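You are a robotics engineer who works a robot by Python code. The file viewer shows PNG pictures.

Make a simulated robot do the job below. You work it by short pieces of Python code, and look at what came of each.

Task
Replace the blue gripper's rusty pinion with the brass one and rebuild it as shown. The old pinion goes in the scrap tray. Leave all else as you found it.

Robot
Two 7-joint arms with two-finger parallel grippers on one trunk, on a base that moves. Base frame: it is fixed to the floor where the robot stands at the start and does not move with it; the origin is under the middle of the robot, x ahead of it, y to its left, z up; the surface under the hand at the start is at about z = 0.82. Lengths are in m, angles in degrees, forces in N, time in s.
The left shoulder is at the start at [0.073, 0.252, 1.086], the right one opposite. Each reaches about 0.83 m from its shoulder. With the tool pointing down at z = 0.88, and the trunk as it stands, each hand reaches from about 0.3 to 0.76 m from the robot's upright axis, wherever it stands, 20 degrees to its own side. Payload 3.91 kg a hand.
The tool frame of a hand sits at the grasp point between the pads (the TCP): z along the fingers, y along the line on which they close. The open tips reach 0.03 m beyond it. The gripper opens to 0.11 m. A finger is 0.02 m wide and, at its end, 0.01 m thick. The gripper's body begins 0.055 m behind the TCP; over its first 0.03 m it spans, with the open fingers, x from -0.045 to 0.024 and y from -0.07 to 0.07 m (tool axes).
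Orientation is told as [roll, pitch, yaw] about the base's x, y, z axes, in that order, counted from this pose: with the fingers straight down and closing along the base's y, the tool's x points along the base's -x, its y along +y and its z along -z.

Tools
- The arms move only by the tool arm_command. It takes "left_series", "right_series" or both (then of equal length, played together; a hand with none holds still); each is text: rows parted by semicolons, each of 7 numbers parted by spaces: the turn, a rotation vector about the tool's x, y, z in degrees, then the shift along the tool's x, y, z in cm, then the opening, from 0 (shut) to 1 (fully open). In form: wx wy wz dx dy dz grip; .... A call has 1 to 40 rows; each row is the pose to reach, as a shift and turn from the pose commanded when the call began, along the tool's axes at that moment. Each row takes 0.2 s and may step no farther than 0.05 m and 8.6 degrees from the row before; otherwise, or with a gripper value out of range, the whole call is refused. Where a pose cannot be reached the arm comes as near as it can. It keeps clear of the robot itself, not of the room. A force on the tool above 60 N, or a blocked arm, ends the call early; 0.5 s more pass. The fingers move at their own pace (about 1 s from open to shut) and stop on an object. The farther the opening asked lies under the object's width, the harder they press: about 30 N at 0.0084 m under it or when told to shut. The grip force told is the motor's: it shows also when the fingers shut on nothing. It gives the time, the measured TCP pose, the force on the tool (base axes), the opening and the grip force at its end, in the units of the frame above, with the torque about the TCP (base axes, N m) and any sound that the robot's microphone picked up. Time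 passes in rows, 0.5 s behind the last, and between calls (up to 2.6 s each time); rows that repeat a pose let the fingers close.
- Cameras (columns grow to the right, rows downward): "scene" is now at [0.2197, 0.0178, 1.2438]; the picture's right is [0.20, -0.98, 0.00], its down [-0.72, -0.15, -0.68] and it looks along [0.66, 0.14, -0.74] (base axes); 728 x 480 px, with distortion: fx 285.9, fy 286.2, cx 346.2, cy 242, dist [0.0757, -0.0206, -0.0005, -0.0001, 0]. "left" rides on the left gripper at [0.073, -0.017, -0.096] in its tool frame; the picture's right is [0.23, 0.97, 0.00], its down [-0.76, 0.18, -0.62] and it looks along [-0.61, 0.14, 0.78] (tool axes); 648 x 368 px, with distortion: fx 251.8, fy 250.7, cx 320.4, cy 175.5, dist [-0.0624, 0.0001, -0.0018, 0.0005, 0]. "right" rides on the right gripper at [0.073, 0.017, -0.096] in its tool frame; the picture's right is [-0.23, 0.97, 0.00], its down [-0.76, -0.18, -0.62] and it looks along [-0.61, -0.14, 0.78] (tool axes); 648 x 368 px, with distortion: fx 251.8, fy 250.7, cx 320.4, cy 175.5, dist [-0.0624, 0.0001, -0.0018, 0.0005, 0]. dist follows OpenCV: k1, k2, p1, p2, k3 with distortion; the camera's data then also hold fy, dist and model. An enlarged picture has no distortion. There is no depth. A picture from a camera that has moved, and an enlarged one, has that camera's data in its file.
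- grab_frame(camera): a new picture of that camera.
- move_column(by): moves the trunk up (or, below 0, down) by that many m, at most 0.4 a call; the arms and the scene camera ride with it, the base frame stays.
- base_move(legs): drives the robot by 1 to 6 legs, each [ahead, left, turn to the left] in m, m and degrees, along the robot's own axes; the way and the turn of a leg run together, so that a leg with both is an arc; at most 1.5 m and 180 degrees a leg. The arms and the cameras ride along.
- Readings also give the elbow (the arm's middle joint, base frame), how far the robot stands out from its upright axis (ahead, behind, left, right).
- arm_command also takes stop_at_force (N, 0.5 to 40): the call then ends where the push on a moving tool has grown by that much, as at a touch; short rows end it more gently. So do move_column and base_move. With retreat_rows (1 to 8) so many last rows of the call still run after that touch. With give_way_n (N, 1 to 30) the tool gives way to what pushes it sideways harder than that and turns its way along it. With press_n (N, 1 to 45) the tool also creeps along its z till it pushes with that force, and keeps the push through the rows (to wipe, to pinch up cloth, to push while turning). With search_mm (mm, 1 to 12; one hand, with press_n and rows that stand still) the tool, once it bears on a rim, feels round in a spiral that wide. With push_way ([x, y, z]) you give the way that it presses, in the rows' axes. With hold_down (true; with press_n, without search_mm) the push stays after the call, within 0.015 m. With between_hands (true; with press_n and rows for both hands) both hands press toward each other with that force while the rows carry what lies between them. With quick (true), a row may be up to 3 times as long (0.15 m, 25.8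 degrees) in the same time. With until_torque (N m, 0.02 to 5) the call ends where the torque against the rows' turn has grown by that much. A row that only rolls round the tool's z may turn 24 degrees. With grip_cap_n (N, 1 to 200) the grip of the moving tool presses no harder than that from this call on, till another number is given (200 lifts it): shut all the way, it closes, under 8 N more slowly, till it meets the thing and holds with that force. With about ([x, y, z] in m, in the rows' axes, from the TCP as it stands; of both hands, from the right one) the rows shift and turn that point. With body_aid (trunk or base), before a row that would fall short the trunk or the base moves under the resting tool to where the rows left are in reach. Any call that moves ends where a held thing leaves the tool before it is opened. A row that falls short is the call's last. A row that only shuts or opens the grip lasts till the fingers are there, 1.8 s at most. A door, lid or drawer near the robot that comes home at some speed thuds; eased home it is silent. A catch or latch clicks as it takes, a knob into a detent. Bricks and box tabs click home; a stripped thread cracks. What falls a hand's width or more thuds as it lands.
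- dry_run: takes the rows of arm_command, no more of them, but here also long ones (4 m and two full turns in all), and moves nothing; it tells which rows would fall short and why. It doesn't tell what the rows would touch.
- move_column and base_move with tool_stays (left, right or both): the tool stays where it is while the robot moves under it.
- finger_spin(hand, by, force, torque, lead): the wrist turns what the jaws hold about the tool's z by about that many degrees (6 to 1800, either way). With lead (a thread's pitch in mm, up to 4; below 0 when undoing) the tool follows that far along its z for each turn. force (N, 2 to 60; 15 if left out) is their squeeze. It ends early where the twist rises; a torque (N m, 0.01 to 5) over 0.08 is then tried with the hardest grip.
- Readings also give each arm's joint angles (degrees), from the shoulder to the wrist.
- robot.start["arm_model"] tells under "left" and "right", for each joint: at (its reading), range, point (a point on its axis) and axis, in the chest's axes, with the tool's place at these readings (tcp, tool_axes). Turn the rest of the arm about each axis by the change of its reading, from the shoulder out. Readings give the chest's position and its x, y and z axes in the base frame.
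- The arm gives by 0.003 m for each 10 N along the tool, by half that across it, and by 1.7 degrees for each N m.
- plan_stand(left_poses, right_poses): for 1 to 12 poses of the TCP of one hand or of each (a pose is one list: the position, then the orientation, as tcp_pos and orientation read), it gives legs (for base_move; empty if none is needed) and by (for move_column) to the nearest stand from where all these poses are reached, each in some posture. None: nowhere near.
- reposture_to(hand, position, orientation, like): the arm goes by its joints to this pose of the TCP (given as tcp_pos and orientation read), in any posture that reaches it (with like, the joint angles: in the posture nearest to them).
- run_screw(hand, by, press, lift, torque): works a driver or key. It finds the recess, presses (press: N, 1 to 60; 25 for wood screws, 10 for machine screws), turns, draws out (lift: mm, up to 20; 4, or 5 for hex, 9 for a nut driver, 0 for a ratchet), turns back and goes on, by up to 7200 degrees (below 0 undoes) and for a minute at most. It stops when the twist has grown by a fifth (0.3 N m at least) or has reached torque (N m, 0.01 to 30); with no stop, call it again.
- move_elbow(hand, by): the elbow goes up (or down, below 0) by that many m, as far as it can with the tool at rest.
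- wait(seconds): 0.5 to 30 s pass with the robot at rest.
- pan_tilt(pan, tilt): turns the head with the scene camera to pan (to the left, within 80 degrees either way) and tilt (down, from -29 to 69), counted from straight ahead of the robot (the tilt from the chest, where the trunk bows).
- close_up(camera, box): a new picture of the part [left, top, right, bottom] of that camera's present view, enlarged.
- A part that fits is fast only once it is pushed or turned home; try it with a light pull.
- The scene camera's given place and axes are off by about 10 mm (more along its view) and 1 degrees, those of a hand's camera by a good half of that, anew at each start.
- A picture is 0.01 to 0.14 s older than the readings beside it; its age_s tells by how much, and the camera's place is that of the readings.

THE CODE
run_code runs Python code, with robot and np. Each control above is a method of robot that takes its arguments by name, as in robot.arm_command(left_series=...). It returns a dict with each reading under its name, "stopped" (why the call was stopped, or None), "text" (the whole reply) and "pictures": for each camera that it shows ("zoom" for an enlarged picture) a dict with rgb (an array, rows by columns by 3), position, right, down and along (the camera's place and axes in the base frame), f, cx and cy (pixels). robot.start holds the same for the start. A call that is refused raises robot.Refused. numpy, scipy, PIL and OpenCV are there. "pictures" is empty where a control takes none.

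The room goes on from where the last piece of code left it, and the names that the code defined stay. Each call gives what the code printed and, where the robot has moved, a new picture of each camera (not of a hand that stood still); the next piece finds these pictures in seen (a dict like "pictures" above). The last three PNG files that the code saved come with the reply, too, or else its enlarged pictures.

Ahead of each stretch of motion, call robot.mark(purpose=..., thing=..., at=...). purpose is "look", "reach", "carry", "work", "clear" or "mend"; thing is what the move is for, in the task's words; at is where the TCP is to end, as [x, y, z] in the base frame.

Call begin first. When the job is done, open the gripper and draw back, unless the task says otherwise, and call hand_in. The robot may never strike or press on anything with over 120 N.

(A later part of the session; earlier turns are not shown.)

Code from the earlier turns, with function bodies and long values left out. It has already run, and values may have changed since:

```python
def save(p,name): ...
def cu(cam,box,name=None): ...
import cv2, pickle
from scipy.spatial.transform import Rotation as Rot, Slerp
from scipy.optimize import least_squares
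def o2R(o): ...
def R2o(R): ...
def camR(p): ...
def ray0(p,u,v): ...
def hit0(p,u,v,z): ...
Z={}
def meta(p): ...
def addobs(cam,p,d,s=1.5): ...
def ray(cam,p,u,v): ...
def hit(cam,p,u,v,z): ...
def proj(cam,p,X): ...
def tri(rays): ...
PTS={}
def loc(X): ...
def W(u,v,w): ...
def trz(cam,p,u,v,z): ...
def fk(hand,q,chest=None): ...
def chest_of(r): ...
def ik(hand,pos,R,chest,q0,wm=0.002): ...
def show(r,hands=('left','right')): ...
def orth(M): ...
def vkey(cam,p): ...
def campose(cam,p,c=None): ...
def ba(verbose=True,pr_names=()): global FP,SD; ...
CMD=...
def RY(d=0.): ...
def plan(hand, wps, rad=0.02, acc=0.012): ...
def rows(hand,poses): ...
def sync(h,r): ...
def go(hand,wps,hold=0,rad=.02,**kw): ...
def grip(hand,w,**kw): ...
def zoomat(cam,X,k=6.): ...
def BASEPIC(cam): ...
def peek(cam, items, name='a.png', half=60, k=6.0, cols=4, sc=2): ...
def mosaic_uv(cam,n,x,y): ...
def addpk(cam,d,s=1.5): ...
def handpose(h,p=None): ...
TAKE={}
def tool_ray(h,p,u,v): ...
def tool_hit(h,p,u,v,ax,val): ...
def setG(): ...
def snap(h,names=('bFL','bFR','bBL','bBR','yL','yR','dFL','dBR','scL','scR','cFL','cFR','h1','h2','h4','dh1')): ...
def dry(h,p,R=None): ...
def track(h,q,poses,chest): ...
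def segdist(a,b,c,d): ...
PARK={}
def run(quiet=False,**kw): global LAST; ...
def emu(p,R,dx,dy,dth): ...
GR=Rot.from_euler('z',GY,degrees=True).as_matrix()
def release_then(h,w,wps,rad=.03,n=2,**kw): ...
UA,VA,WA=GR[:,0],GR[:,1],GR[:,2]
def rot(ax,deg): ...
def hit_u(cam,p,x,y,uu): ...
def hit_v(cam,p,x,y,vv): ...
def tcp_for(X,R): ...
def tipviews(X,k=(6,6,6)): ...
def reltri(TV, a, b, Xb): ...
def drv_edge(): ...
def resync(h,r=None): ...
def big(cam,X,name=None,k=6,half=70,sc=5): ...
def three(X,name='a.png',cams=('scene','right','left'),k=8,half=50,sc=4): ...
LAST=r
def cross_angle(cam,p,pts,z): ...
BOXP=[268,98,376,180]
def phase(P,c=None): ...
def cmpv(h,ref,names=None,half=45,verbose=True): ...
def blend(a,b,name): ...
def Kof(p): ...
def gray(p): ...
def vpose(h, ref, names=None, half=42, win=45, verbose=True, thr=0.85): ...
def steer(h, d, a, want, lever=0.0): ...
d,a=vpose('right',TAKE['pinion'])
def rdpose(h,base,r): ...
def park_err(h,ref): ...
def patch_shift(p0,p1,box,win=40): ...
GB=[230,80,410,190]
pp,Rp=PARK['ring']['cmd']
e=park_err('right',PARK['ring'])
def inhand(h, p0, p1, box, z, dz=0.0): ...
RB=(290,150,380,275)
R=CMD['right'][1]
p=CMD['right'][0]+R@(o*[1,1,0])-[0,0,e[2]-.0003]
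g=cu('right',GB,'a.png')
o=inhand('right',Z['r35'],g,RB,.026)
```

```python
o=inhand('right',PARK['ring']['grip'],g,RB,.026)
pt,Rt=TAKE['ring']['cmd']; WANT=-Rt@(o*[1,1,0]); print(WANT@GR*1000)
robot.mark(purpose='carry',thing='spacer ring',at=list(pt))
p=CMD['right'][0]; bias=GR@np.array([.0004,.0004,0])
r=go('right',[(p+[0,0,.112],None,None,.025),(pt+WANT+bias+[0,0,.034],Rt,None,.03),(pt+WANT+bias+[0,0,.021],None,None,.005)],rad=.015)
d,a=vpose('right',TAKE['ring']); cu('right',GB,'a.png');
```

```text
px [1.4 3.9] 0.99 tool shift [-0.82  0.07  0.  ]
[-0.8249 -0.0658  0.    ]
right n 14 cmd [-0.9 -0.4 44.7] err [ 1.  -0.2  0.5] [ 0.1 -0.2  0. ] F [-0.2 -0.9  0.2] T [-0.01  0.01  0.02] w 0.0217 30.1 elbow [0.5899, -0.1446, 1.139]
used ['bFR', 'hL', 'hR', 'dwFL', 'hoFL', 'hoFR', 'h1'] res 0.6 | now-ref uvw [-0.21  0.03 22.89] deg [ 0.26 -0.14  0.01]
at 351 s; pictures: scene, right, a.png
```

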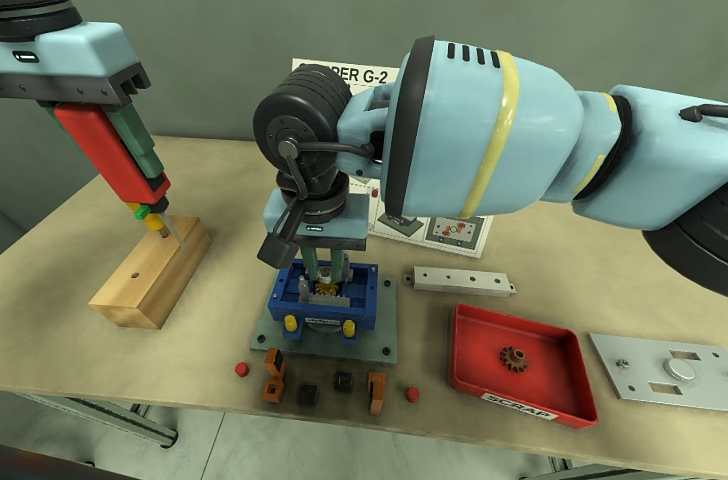

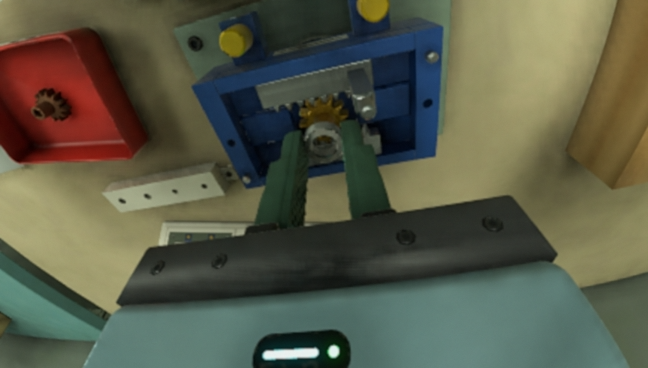

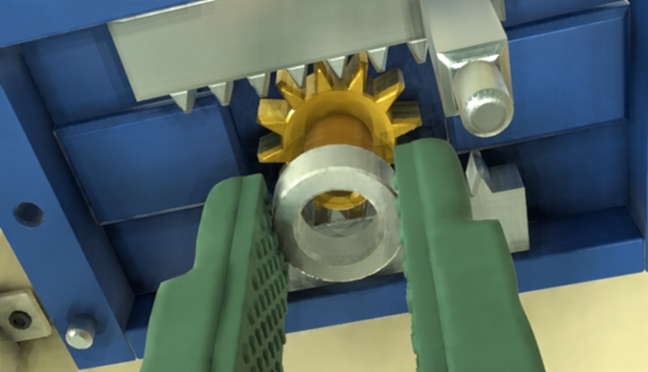

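```python
robot.mark(purpose='work',thing='spacer ring',at=list(pt))
p,R=steer('right',d,a,WANT+[0,0,.019],.034)
r=go('right',[(p,R,None,.002),(p-[0,0,.021],None,None,.003)],rad=.001,stop_at_force=4)
d,a=vpose('right',TAKE['ring']); cu('right',GB,'a.png'); big('scene',W(0,0,-8),'b.png',half=150,sc=3);
```

```text
right n 10 cmd [-1.5 -0.6 23.1] err [-0.3 -0.1  0.2] [ 0.  -0.1  0. ] F [-0.9  0.3  0.8] T [0.04 0.   0.01] w 0.0217 30.2 elbow [0.5935, -0.1465, 1.1229]
  >> ["stopped in row 10 (right hand): the force on the tool changed by as much as was asked; the commanded pose now lies on the row's line, as far along as the tool got"]
used ['bFR', 'yL', 'hL', 'hR', 'dwFL', 'hoFL', 'hoFR', 'h1'] res 11.0 | now-ref uvw [-1.01 -0.03  0.76] deg [ 0.2  -0.13  0.02]
at 353 s; pictures: scene, right, a.png, b.png
```

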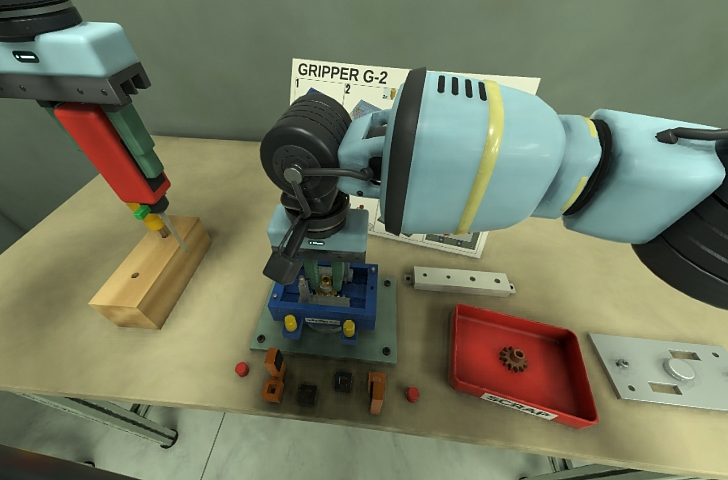

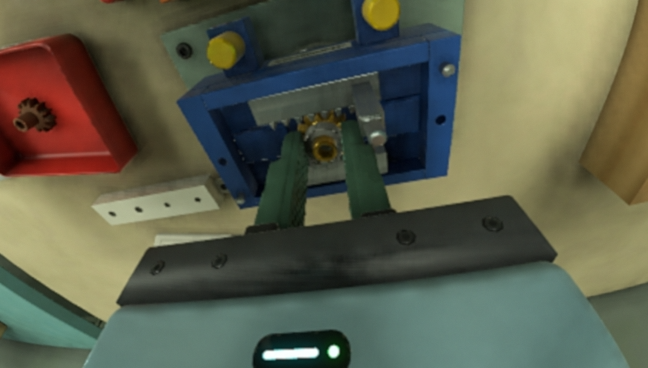

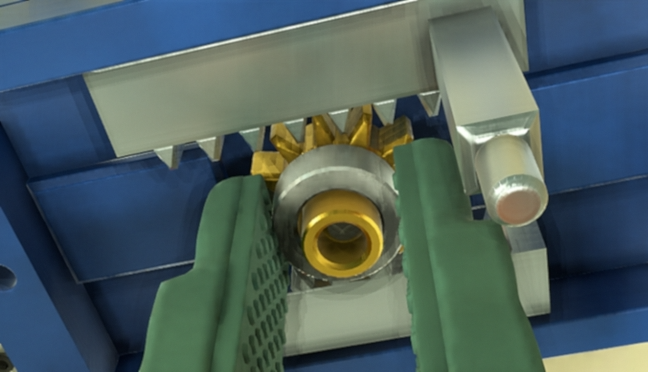

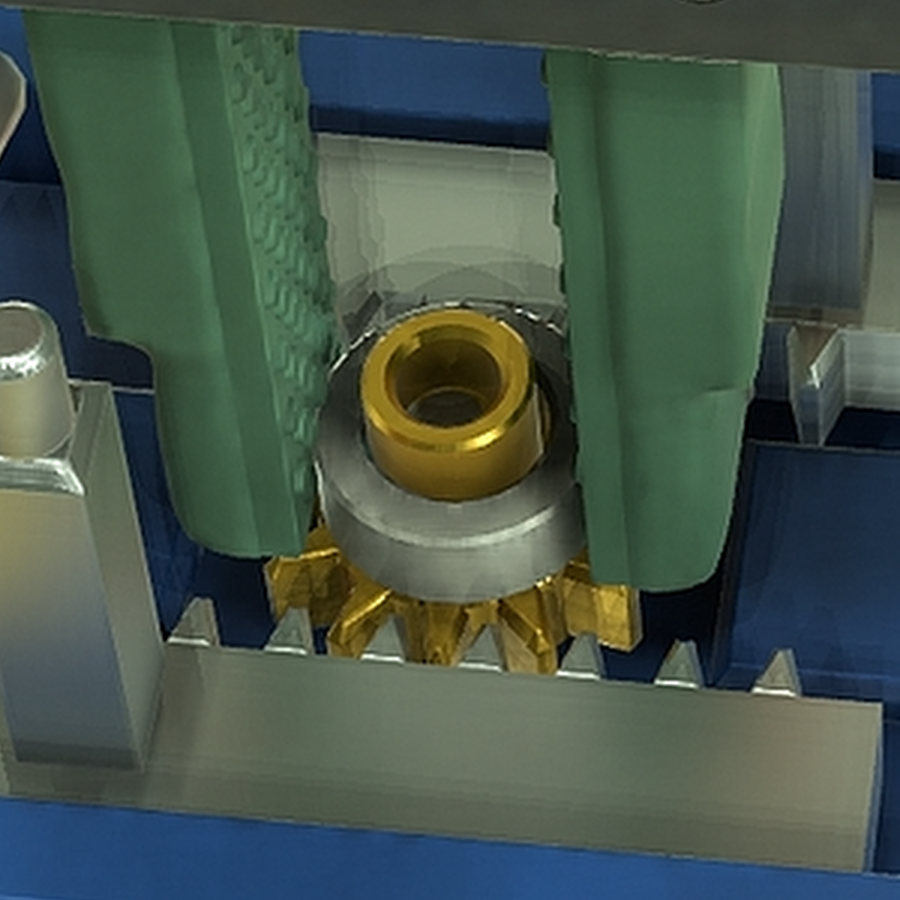

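```python
pp,Rp=PARK['cover']['cmd']
robot.mark(purpose='reach',thing='cover',at=list(pp))
p=CMD['right'][0]
r=release_then('right',.033,[(p+[0,0,.045],None,None,.015),(W(0,-90,85),None,.04,.03),(W(-30,-400,60),Rp,.104,.04),(pp+[0,0,.055],Rp,.104,.03),(pp+[0,0,.006],None,.102,.02)],rad=.02)
e=park_err('right',PARK['cover']); print(e@GR*1000)
cu('right',GB,'a.png'); Z['s43']=big('scene',W(0,0,-12),'b.png',half=150,sc=3); save(PARK['cover']['grip'],'c.png')
```

```text
right n 27 cmd [ -40.  -480.   -51.8] err [-1.3 -1.2  1.3] [-0.1 -0.   0.1] F [-0.8 -0.1  0.3] T [-0.01  0.01  0.03] w 0.1021 0.0 elbow [0.4428, -0.524, 1.0913]
[-1.9274 -1.1242  6.8901]
at 360 s; pictures: scene, right, a.png, b.png, c.png
```

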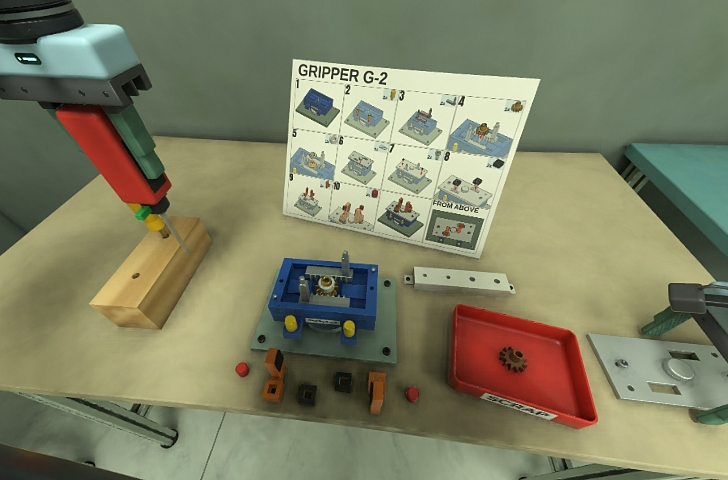

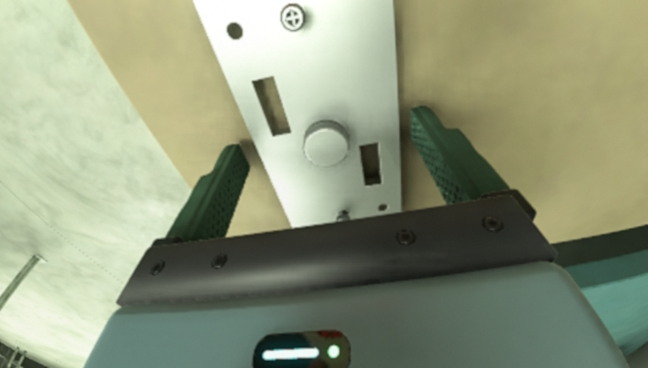

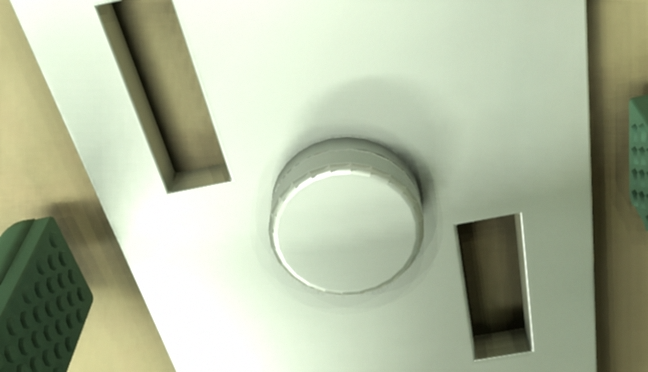

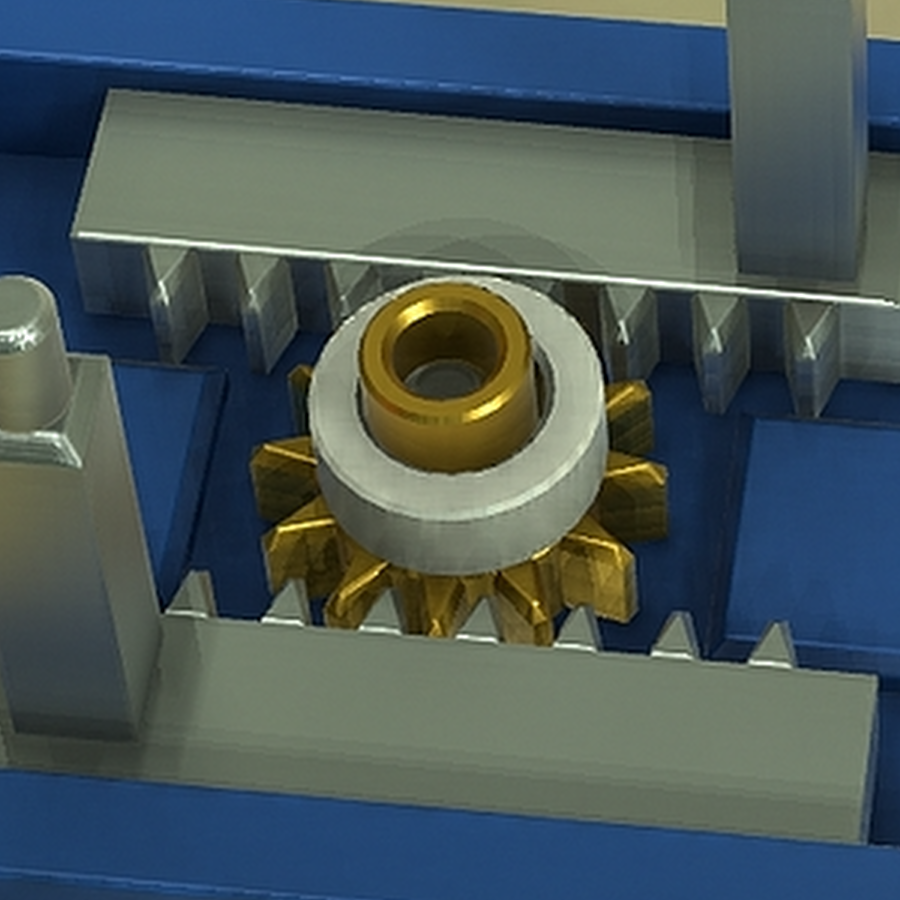

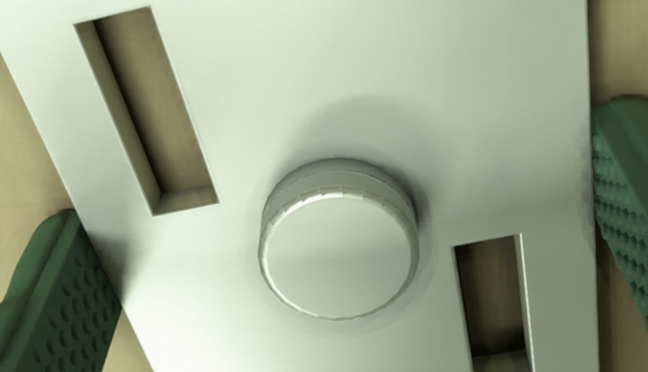

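```python
def fit_shift(h,p0,p1,pairs,z0):
    A=np.array([tool_hit(h,p0,*a,2,z0) for a,b in pairs])
    def f(x): return np.concatenate([tool_hit(h,p1,*b,2,z0+x[2]/1000)[:2]-(rot([0,0,1],x[3])@A[i])[:2]-x[:2] for i,(a,b) in enumerate(pairs)])
    s=least_squares(f,np.zeros(4)); print('shift',s.x.round(2),'res',np.abs(s.fun).max().round(2)); return s.x
g=cu('right',GB)
x=fit_shift('right',PARK['cover']['grip'],g,[((74,23),(97,6)),((152,215),(168,193)),((218,203),(230,181)),((451,247),(456,225)),((521,234),(522,212))],.0246)
R=CMD['right'][1]; dz=(x[2]/1000+e[2])/2
p=CMD['right'][0]+R@np.array([x[0],x[1],0])/1000-[0,0,dz-.0001]
r=run(right=[((p+CMD['right'][0])/2,R,CMD['right'][2]),(p,R,CMD['right'][2]),(p,R,CMD['right'][2]),(p,R,0)])
print(park_err('right',PARK['cover'])@GR*1000)
g=cu('right',GB,'a.png')
```

```text
shift [-0.35  1.58  7.57  0.15] res 0.24
right n 4 cmd [ -38.4 -480.3  -58.9] err [ 0.3  0.5 -0.2] [-0.1  0.1  0.1] F [ 0.5 -0.3  0.3] T [-0.01 -0.01  0.02] w 0.0879 29.8 elbow [0.4445, -0.5221, 1.0876]
[ 1.1661 -0.4613 -0.6949]
at 361 s; pictures: scene, right, a.png
```

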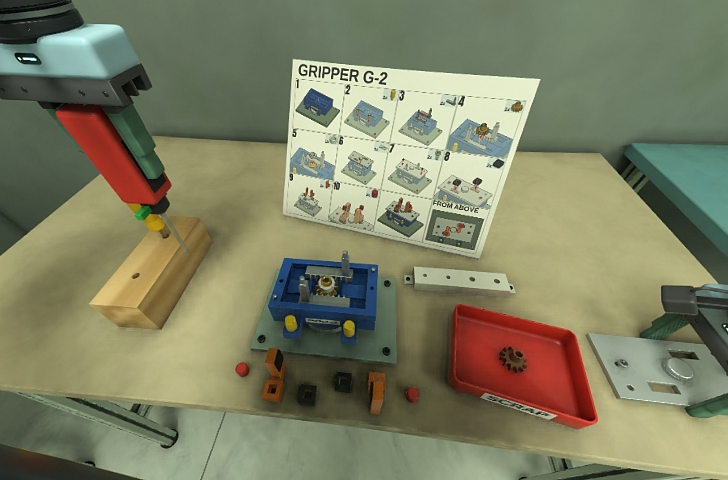

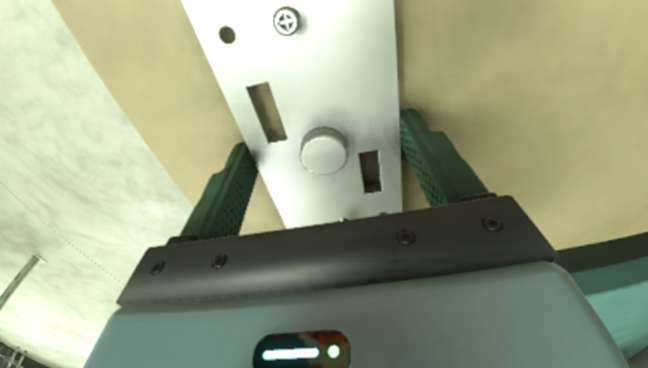

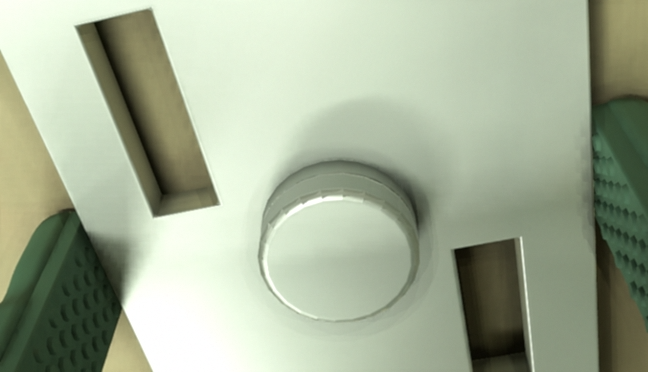

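```python
pt,Rt=TAKE['cover']['cmd']
robot.mark(purpose='carry',thing='cover',at=list(pt))
p=CMD['right'][0]
r=go('right',[(p+[0,0,.012],None,None,.004),(W(-38,-475,55),None,None,.02),(W(-3,-220,96),Rt,None,.03),(W(-1.1,0.1,94),None,None,.03),(W(-1.1,0.1,81),None,None,.006)],rad=.02)
print(list(TAKE['cover']['z']))
cu('right',[190,20,460,200],'a.png')
save(zoomat('scene',W(0,0,30),4),'b.png'); save(zoomat('left',W(20,50,20),4),'c.png')
```

```text
right n 28 cmd [-1.1  0.1 81. ] err [-0.3  1.   2.7] [-0.1  0.1  0.1] F [ 0.3  0.4 -2.7] T [-0.02 -0.03  0.01] w 0.0879 29.8 elbow [0.581, -0.1454, 1.1723]
['yL', 'yR', 'dFL', 'bBR']
at 368 s; pictures: scene, right, a.png, b.png, c.png
```

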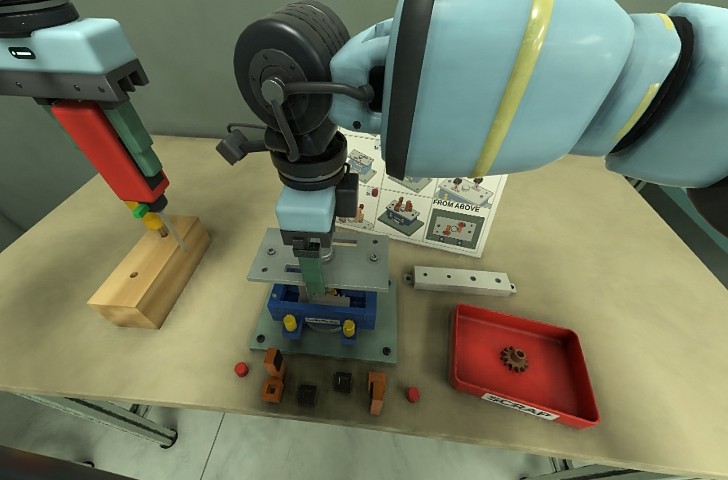

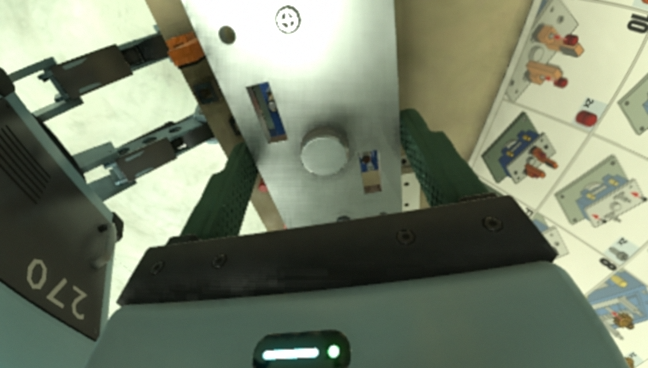

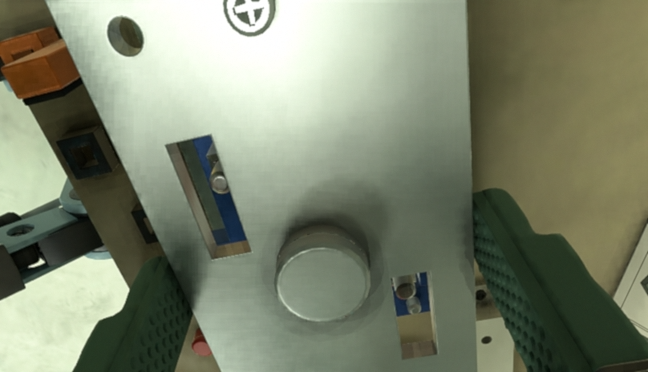

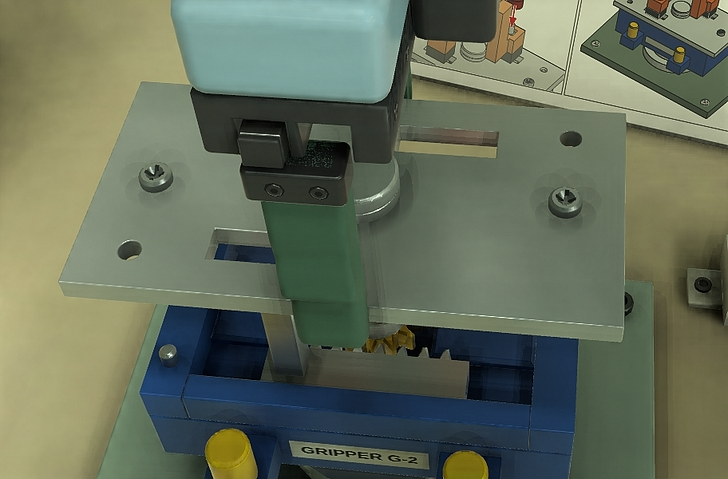

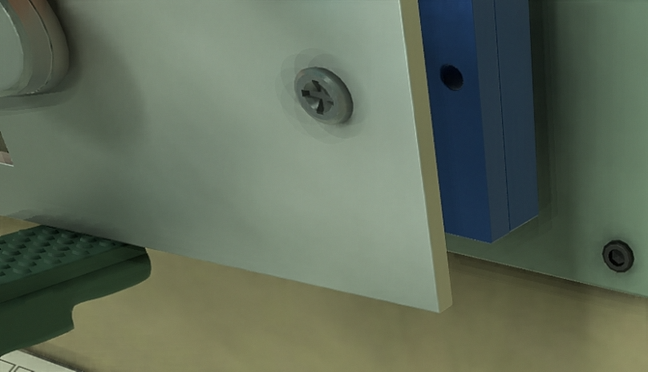

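```python
COV=['cFL','cFR','cBR','cBL','dFL','dBR']
def covitems(dz,names): return {n+'*':PTS[n]+[0,0,dz] for n in names}
it=covitems(.056,COV); it.update({n:PTS[n] for n in ['bFL','bFR','dwFL','hoFL','yL','h1']})
peek('scene',it,name='a.png')
it=covitems(.056,['cBL','cBR']); it.update({n:PTS[n] for n in ['hL','hoBL','bBL','dh1']})
peek('left',it,name='b.png',cols=3)
Z['r44']=cu('right',[240,70,400,200],'c.png')
```

```text
at 368 s; pictures: a.png, b.png, c.png
```

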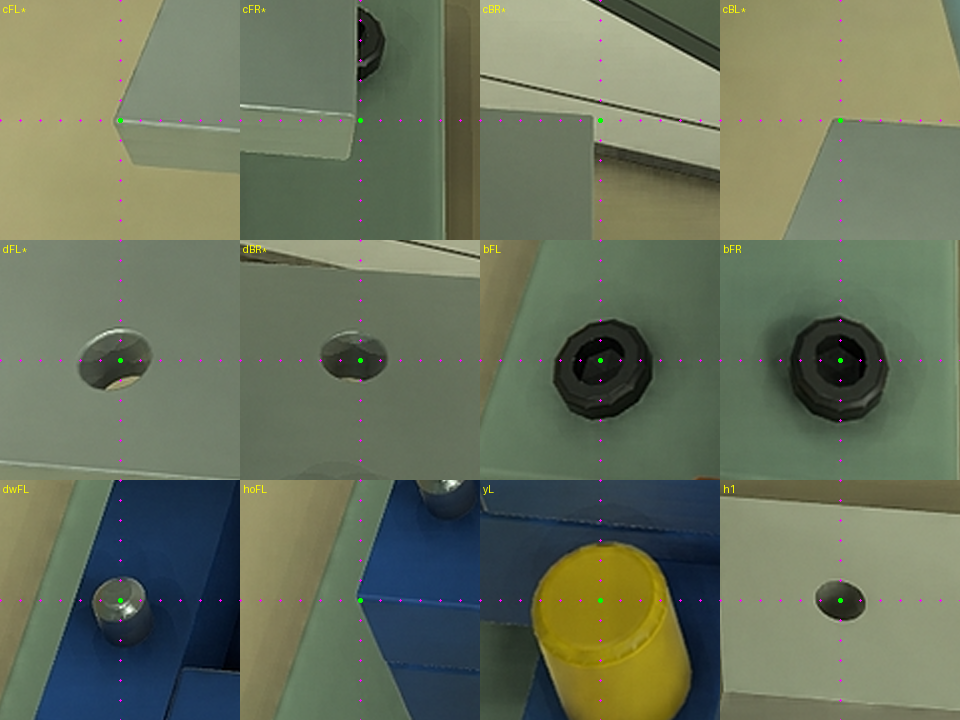

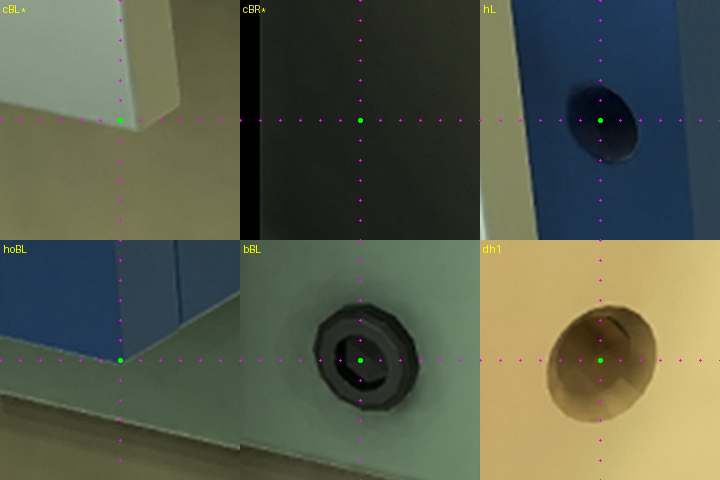

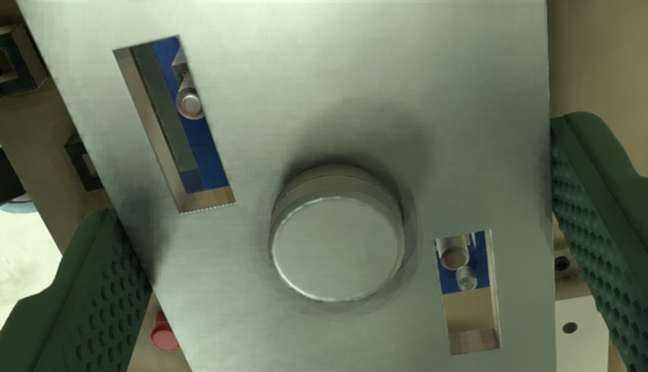

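```python
def fit_cover(obs,dz):
    L=[(cam,n)+mosaic_uv(cam,n,*xy) for cam,dd in obs.items() for n,xy in dd.items()]
    cams=list(obs); cc=np.mean([PTS[n] for n in ['cFL','cFR','cBR','cBL']],0)
    def f(x):
        out=[]
        for cam,n,p,u,v in L:
            X=PTS[n.rstrip('*')]
            if n.endswith('*'): X=cc+GR@x[:3]/1000+[0,0,dz]+Rot.from_rotvec(GR@np.radians(x[3:6])).as_matrix()@(X-cc)
            k=6+6*cams.index(cam); o=np.array(p['position']); X=o+Rot.from_rotvec(np.radians(x[k+3:k+6])).as_matrix()@(X-o)+x[k:k+3]/1000
            out+=list((proj(cam,p,X)-[u,v])/1.0)
        out+=list(x[3:5]/.3)
        for i in range(len(cams)): out+=list(x[6+6*i:9+6*i]/.7)+list(x[9+6*i:12+6*i]/.08)
        return np.array(out)
    s=least_squares(f,np.zeros(6+6*len(cams))); sd=np.sqrt(np.diag(np.linalg.inv(s.jac.T@s.jac)))
    print('cover uvw',s.x[:3].round(2),'+dz; deg',s.x[3:6].round(2),'sd',sd[:6].round(2),'res',np.abs(s.fun[:2*len(L)]).max().round(1)); return s.x[:6]
x=fit_cover({'scene':{'cFL*':(113,120),'cFR*':(355,115),'cBR*':(594,116),'cBL*':(833,118),'dFL*':(115,359),'dBR*':(354,356),'bFL':(598,360),'bFR':(838,359),'hoFL':(357,596),'yL':(598,598),'h1':(840,600)},
           'left':{'cBL*':(137,132),'hL':(603,123),'hoBL':(123,363),'bBL':(362,362),'dh1':(602,364)}},.056)
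# post tops against the slots, in the hand's frame
zc=.0246; zp=zc+(.056+x[2]/1000+.0003-.040)
for uv in [(191,103),(455,257)]: print('pin',tool_hit('right',Z['r44'],*uv,2,zp).round(2))
for uv in [(112,49),(179,34),(180,214),(236,205),(434,239),(492,229),(451,355),(502,348)]: print('slot',tool_hit('right',Z['r44'],*uv,2,zc).round(2))
```

```text
cover uvw [ 0.58  0.65 -0.56] +dz; deg [-0.04 -0.12  0.12] sd [0.21 0.13 0.32 0.16 0.17 0.12] res 1.3
pin [ 24.75 -25.47  40.34]
pin [-26.73  24.08  40.34]
slot [ 43.12 -31.18  24.6 ]
slot [ 42.95 -18.64  24.6 ]
slot [  8.16 -31.27  24.6 ]
slot [  7.65 -19.26  24.6 ]
slot [-9.64 19.36 24.6 ]
slot [-9.82 31.58 24.6 ]
slot [-43.95  19.    24.6 ]
slot [-44.35  31.2   24.6 ]
at 368 s; pictures: none, as the robot has not moved
```

```python
robot.mark(purpose='work',thing='cover',at=list(pt))
p=CMD['right'][0]+GR@np.array([-.00065,-.00065,0]); R=rot([0,0,1],-.1)@CMD['right'][1]
h0=.056+x[2]/1000
r=go('right',[(p-[0,0,.005],R,None,.003),(p-[0,0,h0-.010],None,None,.005)],rad=.001,stop_at_force=5)
it=covitems(.010,COV); it.update({n:PTS[n] for n in ['bFL','bFR','bBR','yL','yR','h1']})
peek('scene',it,name='a.png')
it=covitems(.010,['cBL','cBR']); it.update({n:PTS[n] for n in ['h1','h2','bBL','dh1']})
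peek('left',it,name='b.png',cols=3)
Z['r45']=cu('right',GB); blend(TAKE['cover']['grip'],Z['r45'],'c.png')
```

```text
right n 10 cmd [-1.8 -0.5 35.6] err [-0.1  0.5  1.3] [-0.1  0.1  0.2] F [ 0.1 -0.4 -3.1] T [ 0.01 -0.01  0.03] w 0.0879 29.9 elbow [0.5863, -0.1441, 1.152]
at 370 s; pictures: scene, right, a.png, b.png, c.png
```

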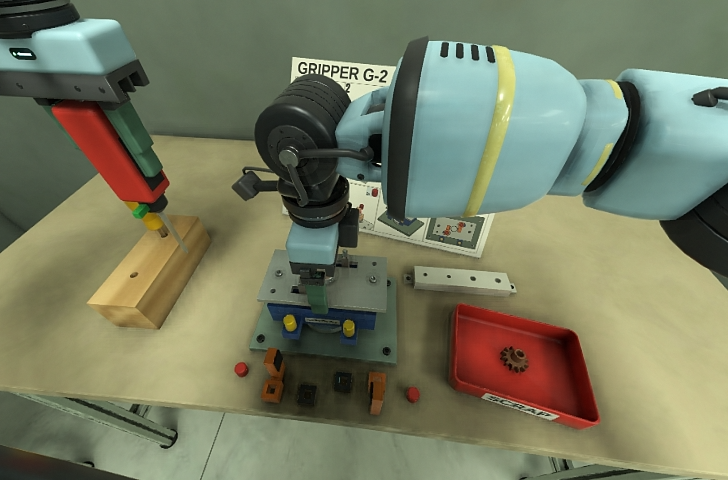

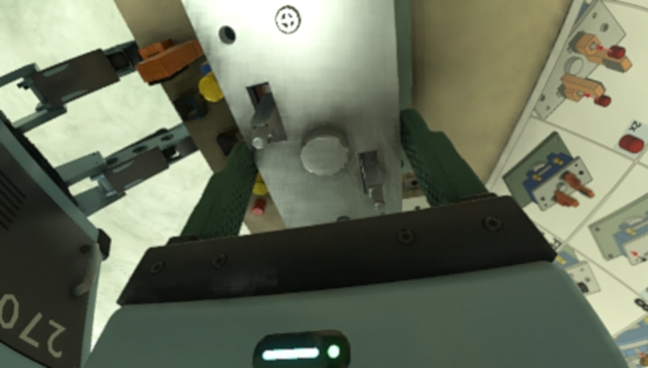

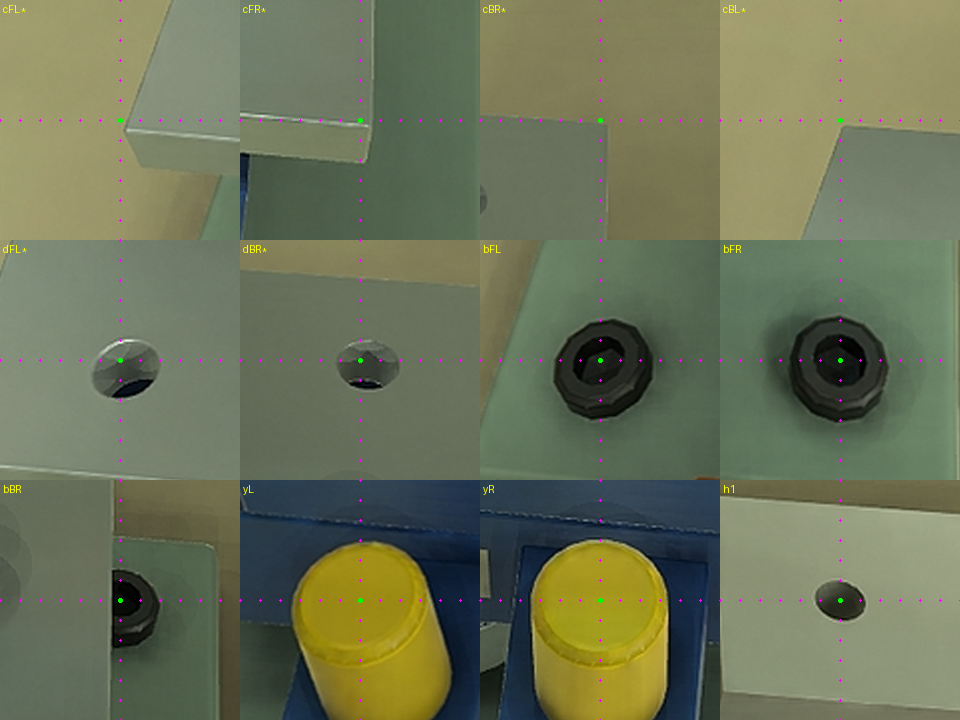

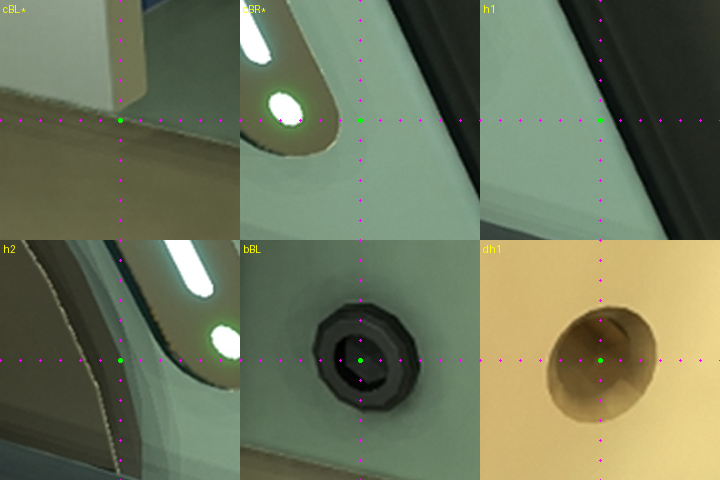

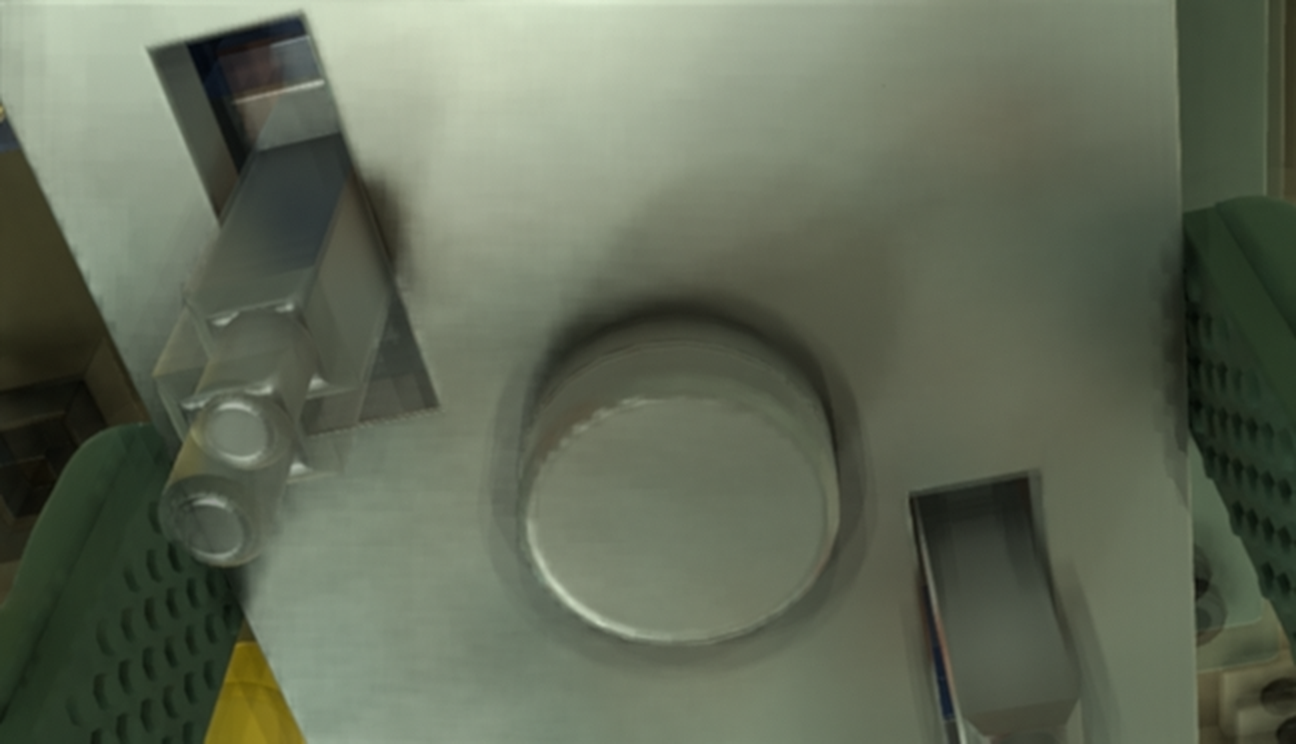

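```python
x=fit_cover({'scene':{'cFL*':(124,129),'cFR*':(370,126),'cBR*':(608,125),'cBL*':(844,126),'dFL*':(126,369),'dBR*':(368,365),'bFL':(598,360),'bFR':(838,359),'yL':(358,597),'yR':(599,596),'h1':(840,600)},
           'left':{'cBL*':(113,111),'bBL':(362,362),'dh1':(602,364)}},.010)
h0=.010+x[2]/1000
p=CMD['right'][0]-GR@np.array([x[0],x[1],0])/1000*.85; R=rot([0,0,1],-x[5]*.7)@CMD['right'][1]
r=go('right',[(p-[0,0,.001],R,None,.001),(p-[0,0,h0+.004],None,None,.002)],rad=.0005,stop_at_force=8)
it=covitems(0,COV); it.update({n:PTS[n] for n in ['bFL','bFR','bBR','yL','yR','h1']})
peek('scene',it,name='a.png'); save(zoomat('scene',W(0,0,0),4.5),'b.png')
```

```text
cover uvw [-0.89 -1.06 -0.3 ] +dz; deg [-0.07 -0.02  0.06] sd [0.24 0.14 0.41 0.19 0.19 0.12] res 1.2
right n 8 cmd [-1.3 -0.1 28.1] err [-0.6  0.7 -0.8] [-0.1  0.1  0.2] F [ 0.4  0.  -2.7] T [ 0.03 -0.01  0.02] w 0.0879 29.8 elbow [0.5906, -0.1434, 1.1437]
  >> ["stopped in row 8 (right hand): the force on the tool changed by as much as was asked; the commanded pose now lies on the row's line, as far along as the tool got"]
at 372 s; pictures: scene, right, a.png, b.png
```

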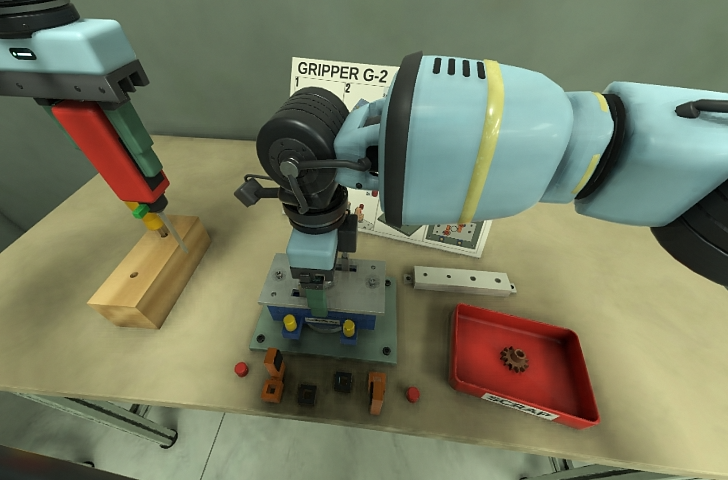

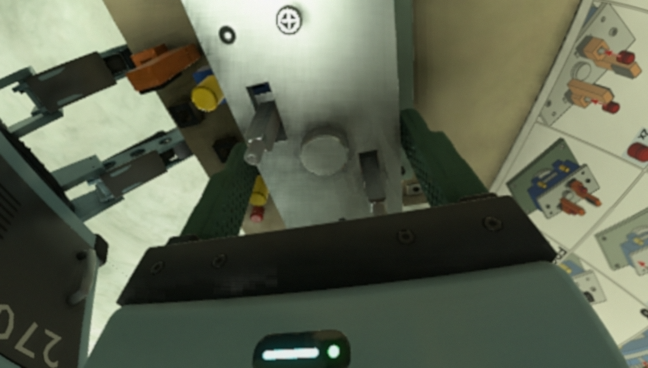

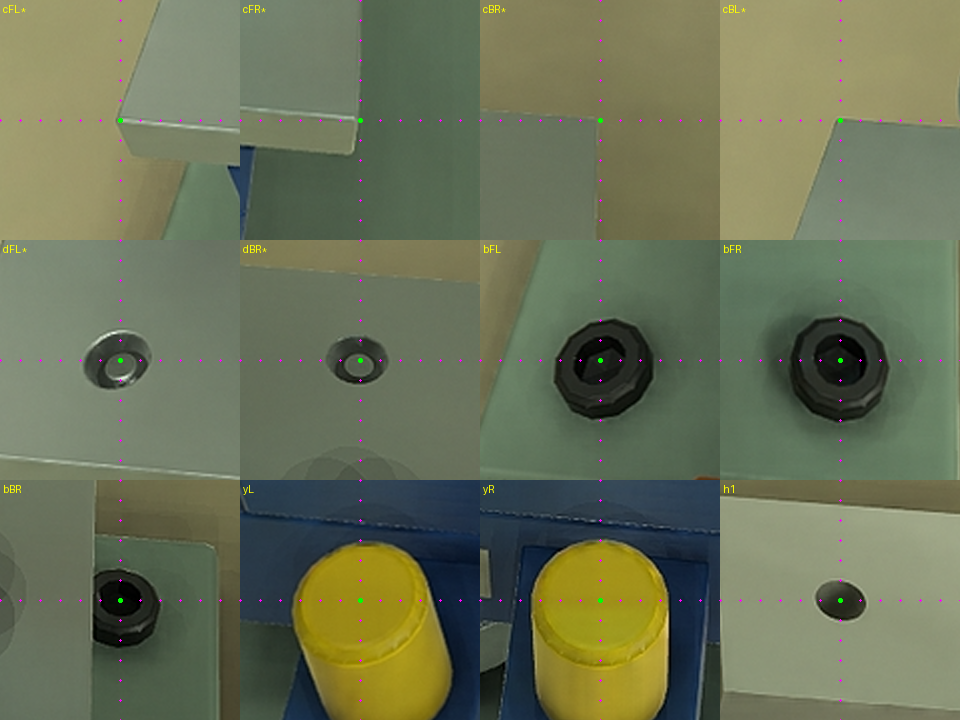

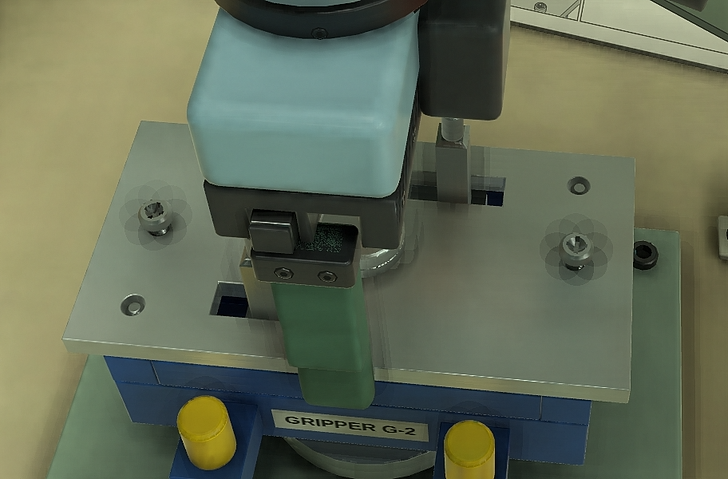

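```python
RS2=rot(UA,85)@RY(-90)
robot.mark(purpose='clear',thing='cover',at=list(W(3,-200,128)))
p,R,g=CMD['right']; p2=p-[0,0,.0015]; p00=p.copy()
CMD['right']=[p2,R,.1/.11]; ps=plan('right',[(p2+[0,0,.068],None,None,.02),(W(3,-90,118),rot(UA,25)@RY(-90),.09,.03),(W(3,-200,128),RS2,.08,.03)],.02); CMD['right']=[p00,R,g]
pr=[(p2,R,g),(p2,R,.1/.11),(p2,R,.1/.11)]+ps
pl=[tuple(CMD['left'])]*13+plan('left',[(tcp_for(W(0,130,30),RY()),RY(),None,.025),(tcp_for(W(-.5,-68,27),RY()),None,None,.03)],.02)
n=max(len(pl),len(pr)); pl2=pl+[pl[-1]]*(n-len(pl)); pr2=pr+[pr[-1]]*(n-len(pr))
t=robot.dry_run(left_series=rows('left',pl2),right_series=rows('right',pr2))['text']; print(n,len(pr),t)
print([round(loc(a[0])[1]-loc(b[0])[1]) for a,b in zip(pl2,pr2)])
if t.startswith('every'):
    r=run(left=pl,right=pr); print(drv_edge())
    save(zoomat('scene',W(0,-100,125),3),'a.png'); save(zoomat('right',W(0,-68,125),2),'b.png')
    it=covitems(0,COV); it.update({n:PTS[n] for n in ['bFL','bFR']}); peek('scene',it,name='c.png')
```

```text
26 19 every row is in reach
[215, 215, 215, 215, 215, 215, 219, 237, 266, 294, 314, 329, 343, 351, 349, 342, 334, 321, 297, 269, 241, 212, 184, 157, 139, 132]
left n 26 cmd [ -2.2 -68.  207. ] err [-0.4 -0.5 -3.6] [0.  0.2 0. ] F [-0.6  0.6 -3.3] T [ 0.01 -0.02  0.01] w 0.0422 30.1 elbow [0.4671, 0.3711, 1.2562]
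right n 26 cmd [   3. -200.  128.] err [-1.   0.8 -2.1] [-0.4 -0.2 -0.2] F [0.5 0.4 0.1] T [-0.03 -0.01  0.  ] w 0.0801 0.0 elbow [0.4983, -0.4495, 0.9743]
[197.7 202.5 227.1 231.9]
at 378 s; pictures: scene, right, left, a.png, b.png, c.png
```

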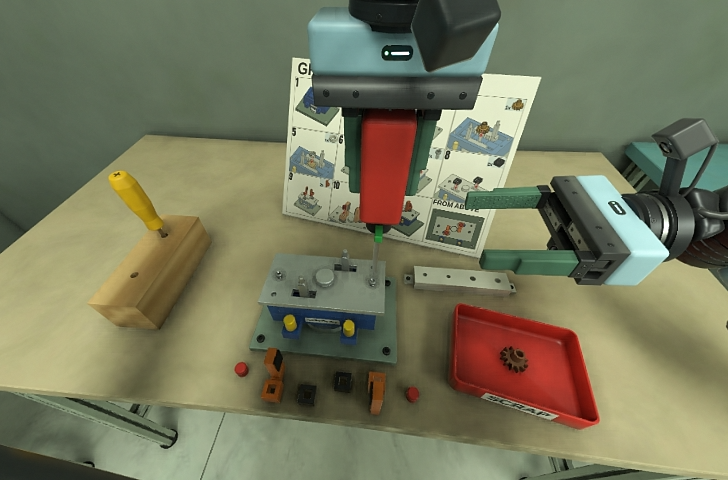

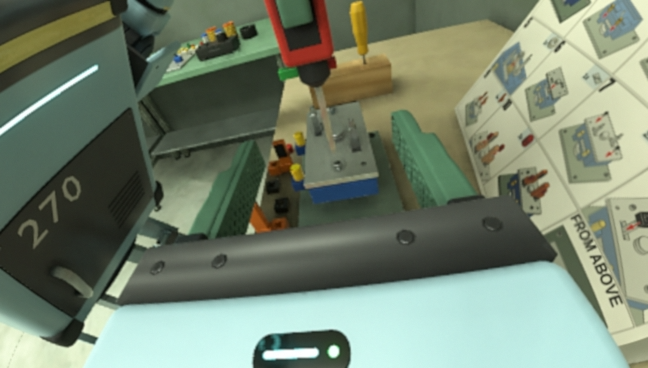

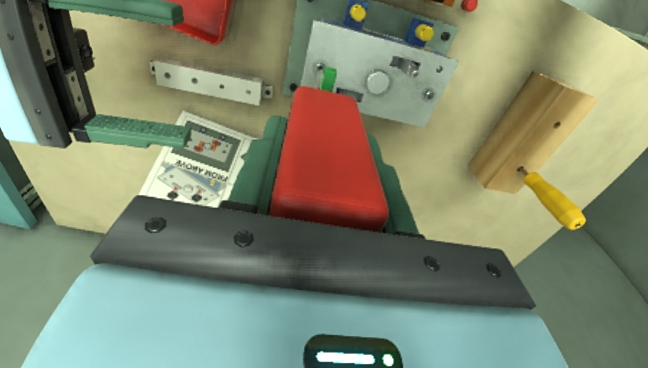

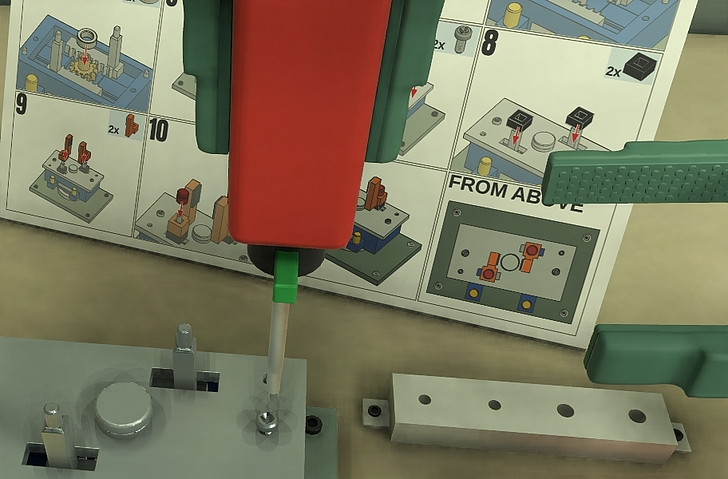

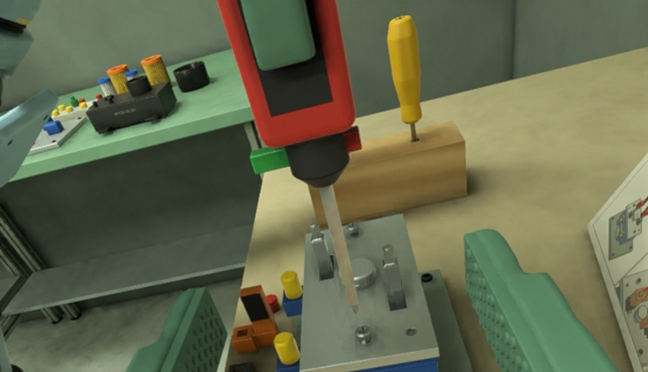

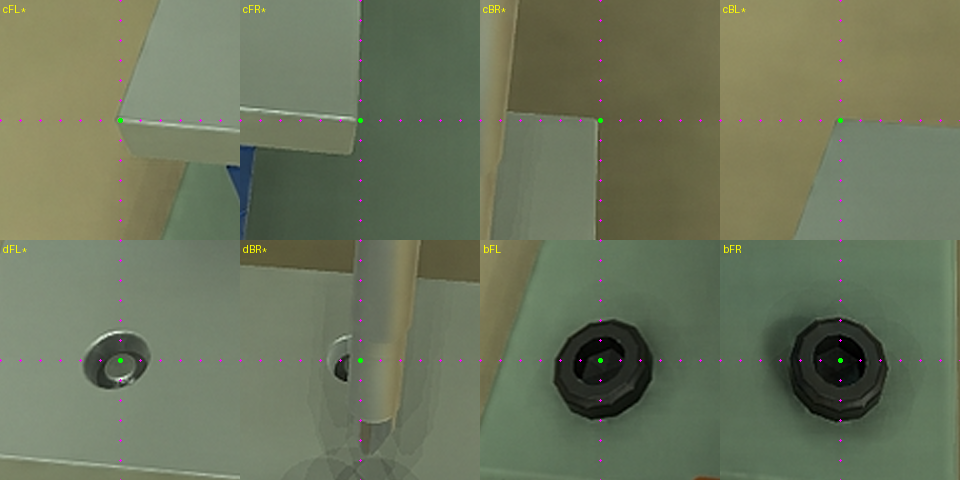

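```python
ps_=zoomat('scene',W(0,-100,125),3); pr_=zoomat('right',W(0,-68,125),2)
Xg=tri([ray('scene',ps_,285,295),ray('right',pr_,254,162)]); print('green end',loc(Xg))
print('red end',hit_v('right',pr_,358,138,loc(Xg)[1]),'body bottom',hit_v('right',pr_,262,146,loc(Xg)[1]-20),hit_v('right',pr_,353,127,loc(Xg)[1]-20))
hp,hR=handpose('right'); hp=(hp+np.array(LAST['right_tcp_pos']))/2; print('hand',loc(hp),'green in tool',hR.T@(Xg-hp)*1000)
gt=hR.T@(Xg-hp)
R=CMD['right'][1]
# finger centre 2 mm under the bar's middle, bar 12 mm inside the tips, near finger 6 mm off the green end
pA=CMD['right'][0]+R@np.array([gt[0]-.002,gt[1]-.006+.040,gt[2]-.020]); print(loc(pA))
print(robot.dry_run(right_series=rows('right',plan('right',[(pA,None,None,.02),(pA+UA*.016,None,None,.02)],.001)))['text'])
Z['bar0']=cu('left',[290,50,370,100],'a.png')
```

```text
green end [-34.3991 -69.1994 129.5774]
red end [ 16.4 -69.2 129.4] body bottom [-24.  -89.2 142.7] [ 15.3 -89.2 141.3]
hand [   1.7327 -200.6785  125.2716] green in tool [ 16.3457 -36.3588 130.4671]
[  0.6412 -88.7029 132.6632]
every row is in reach
at 378 s; pictures: scene, a.png
```

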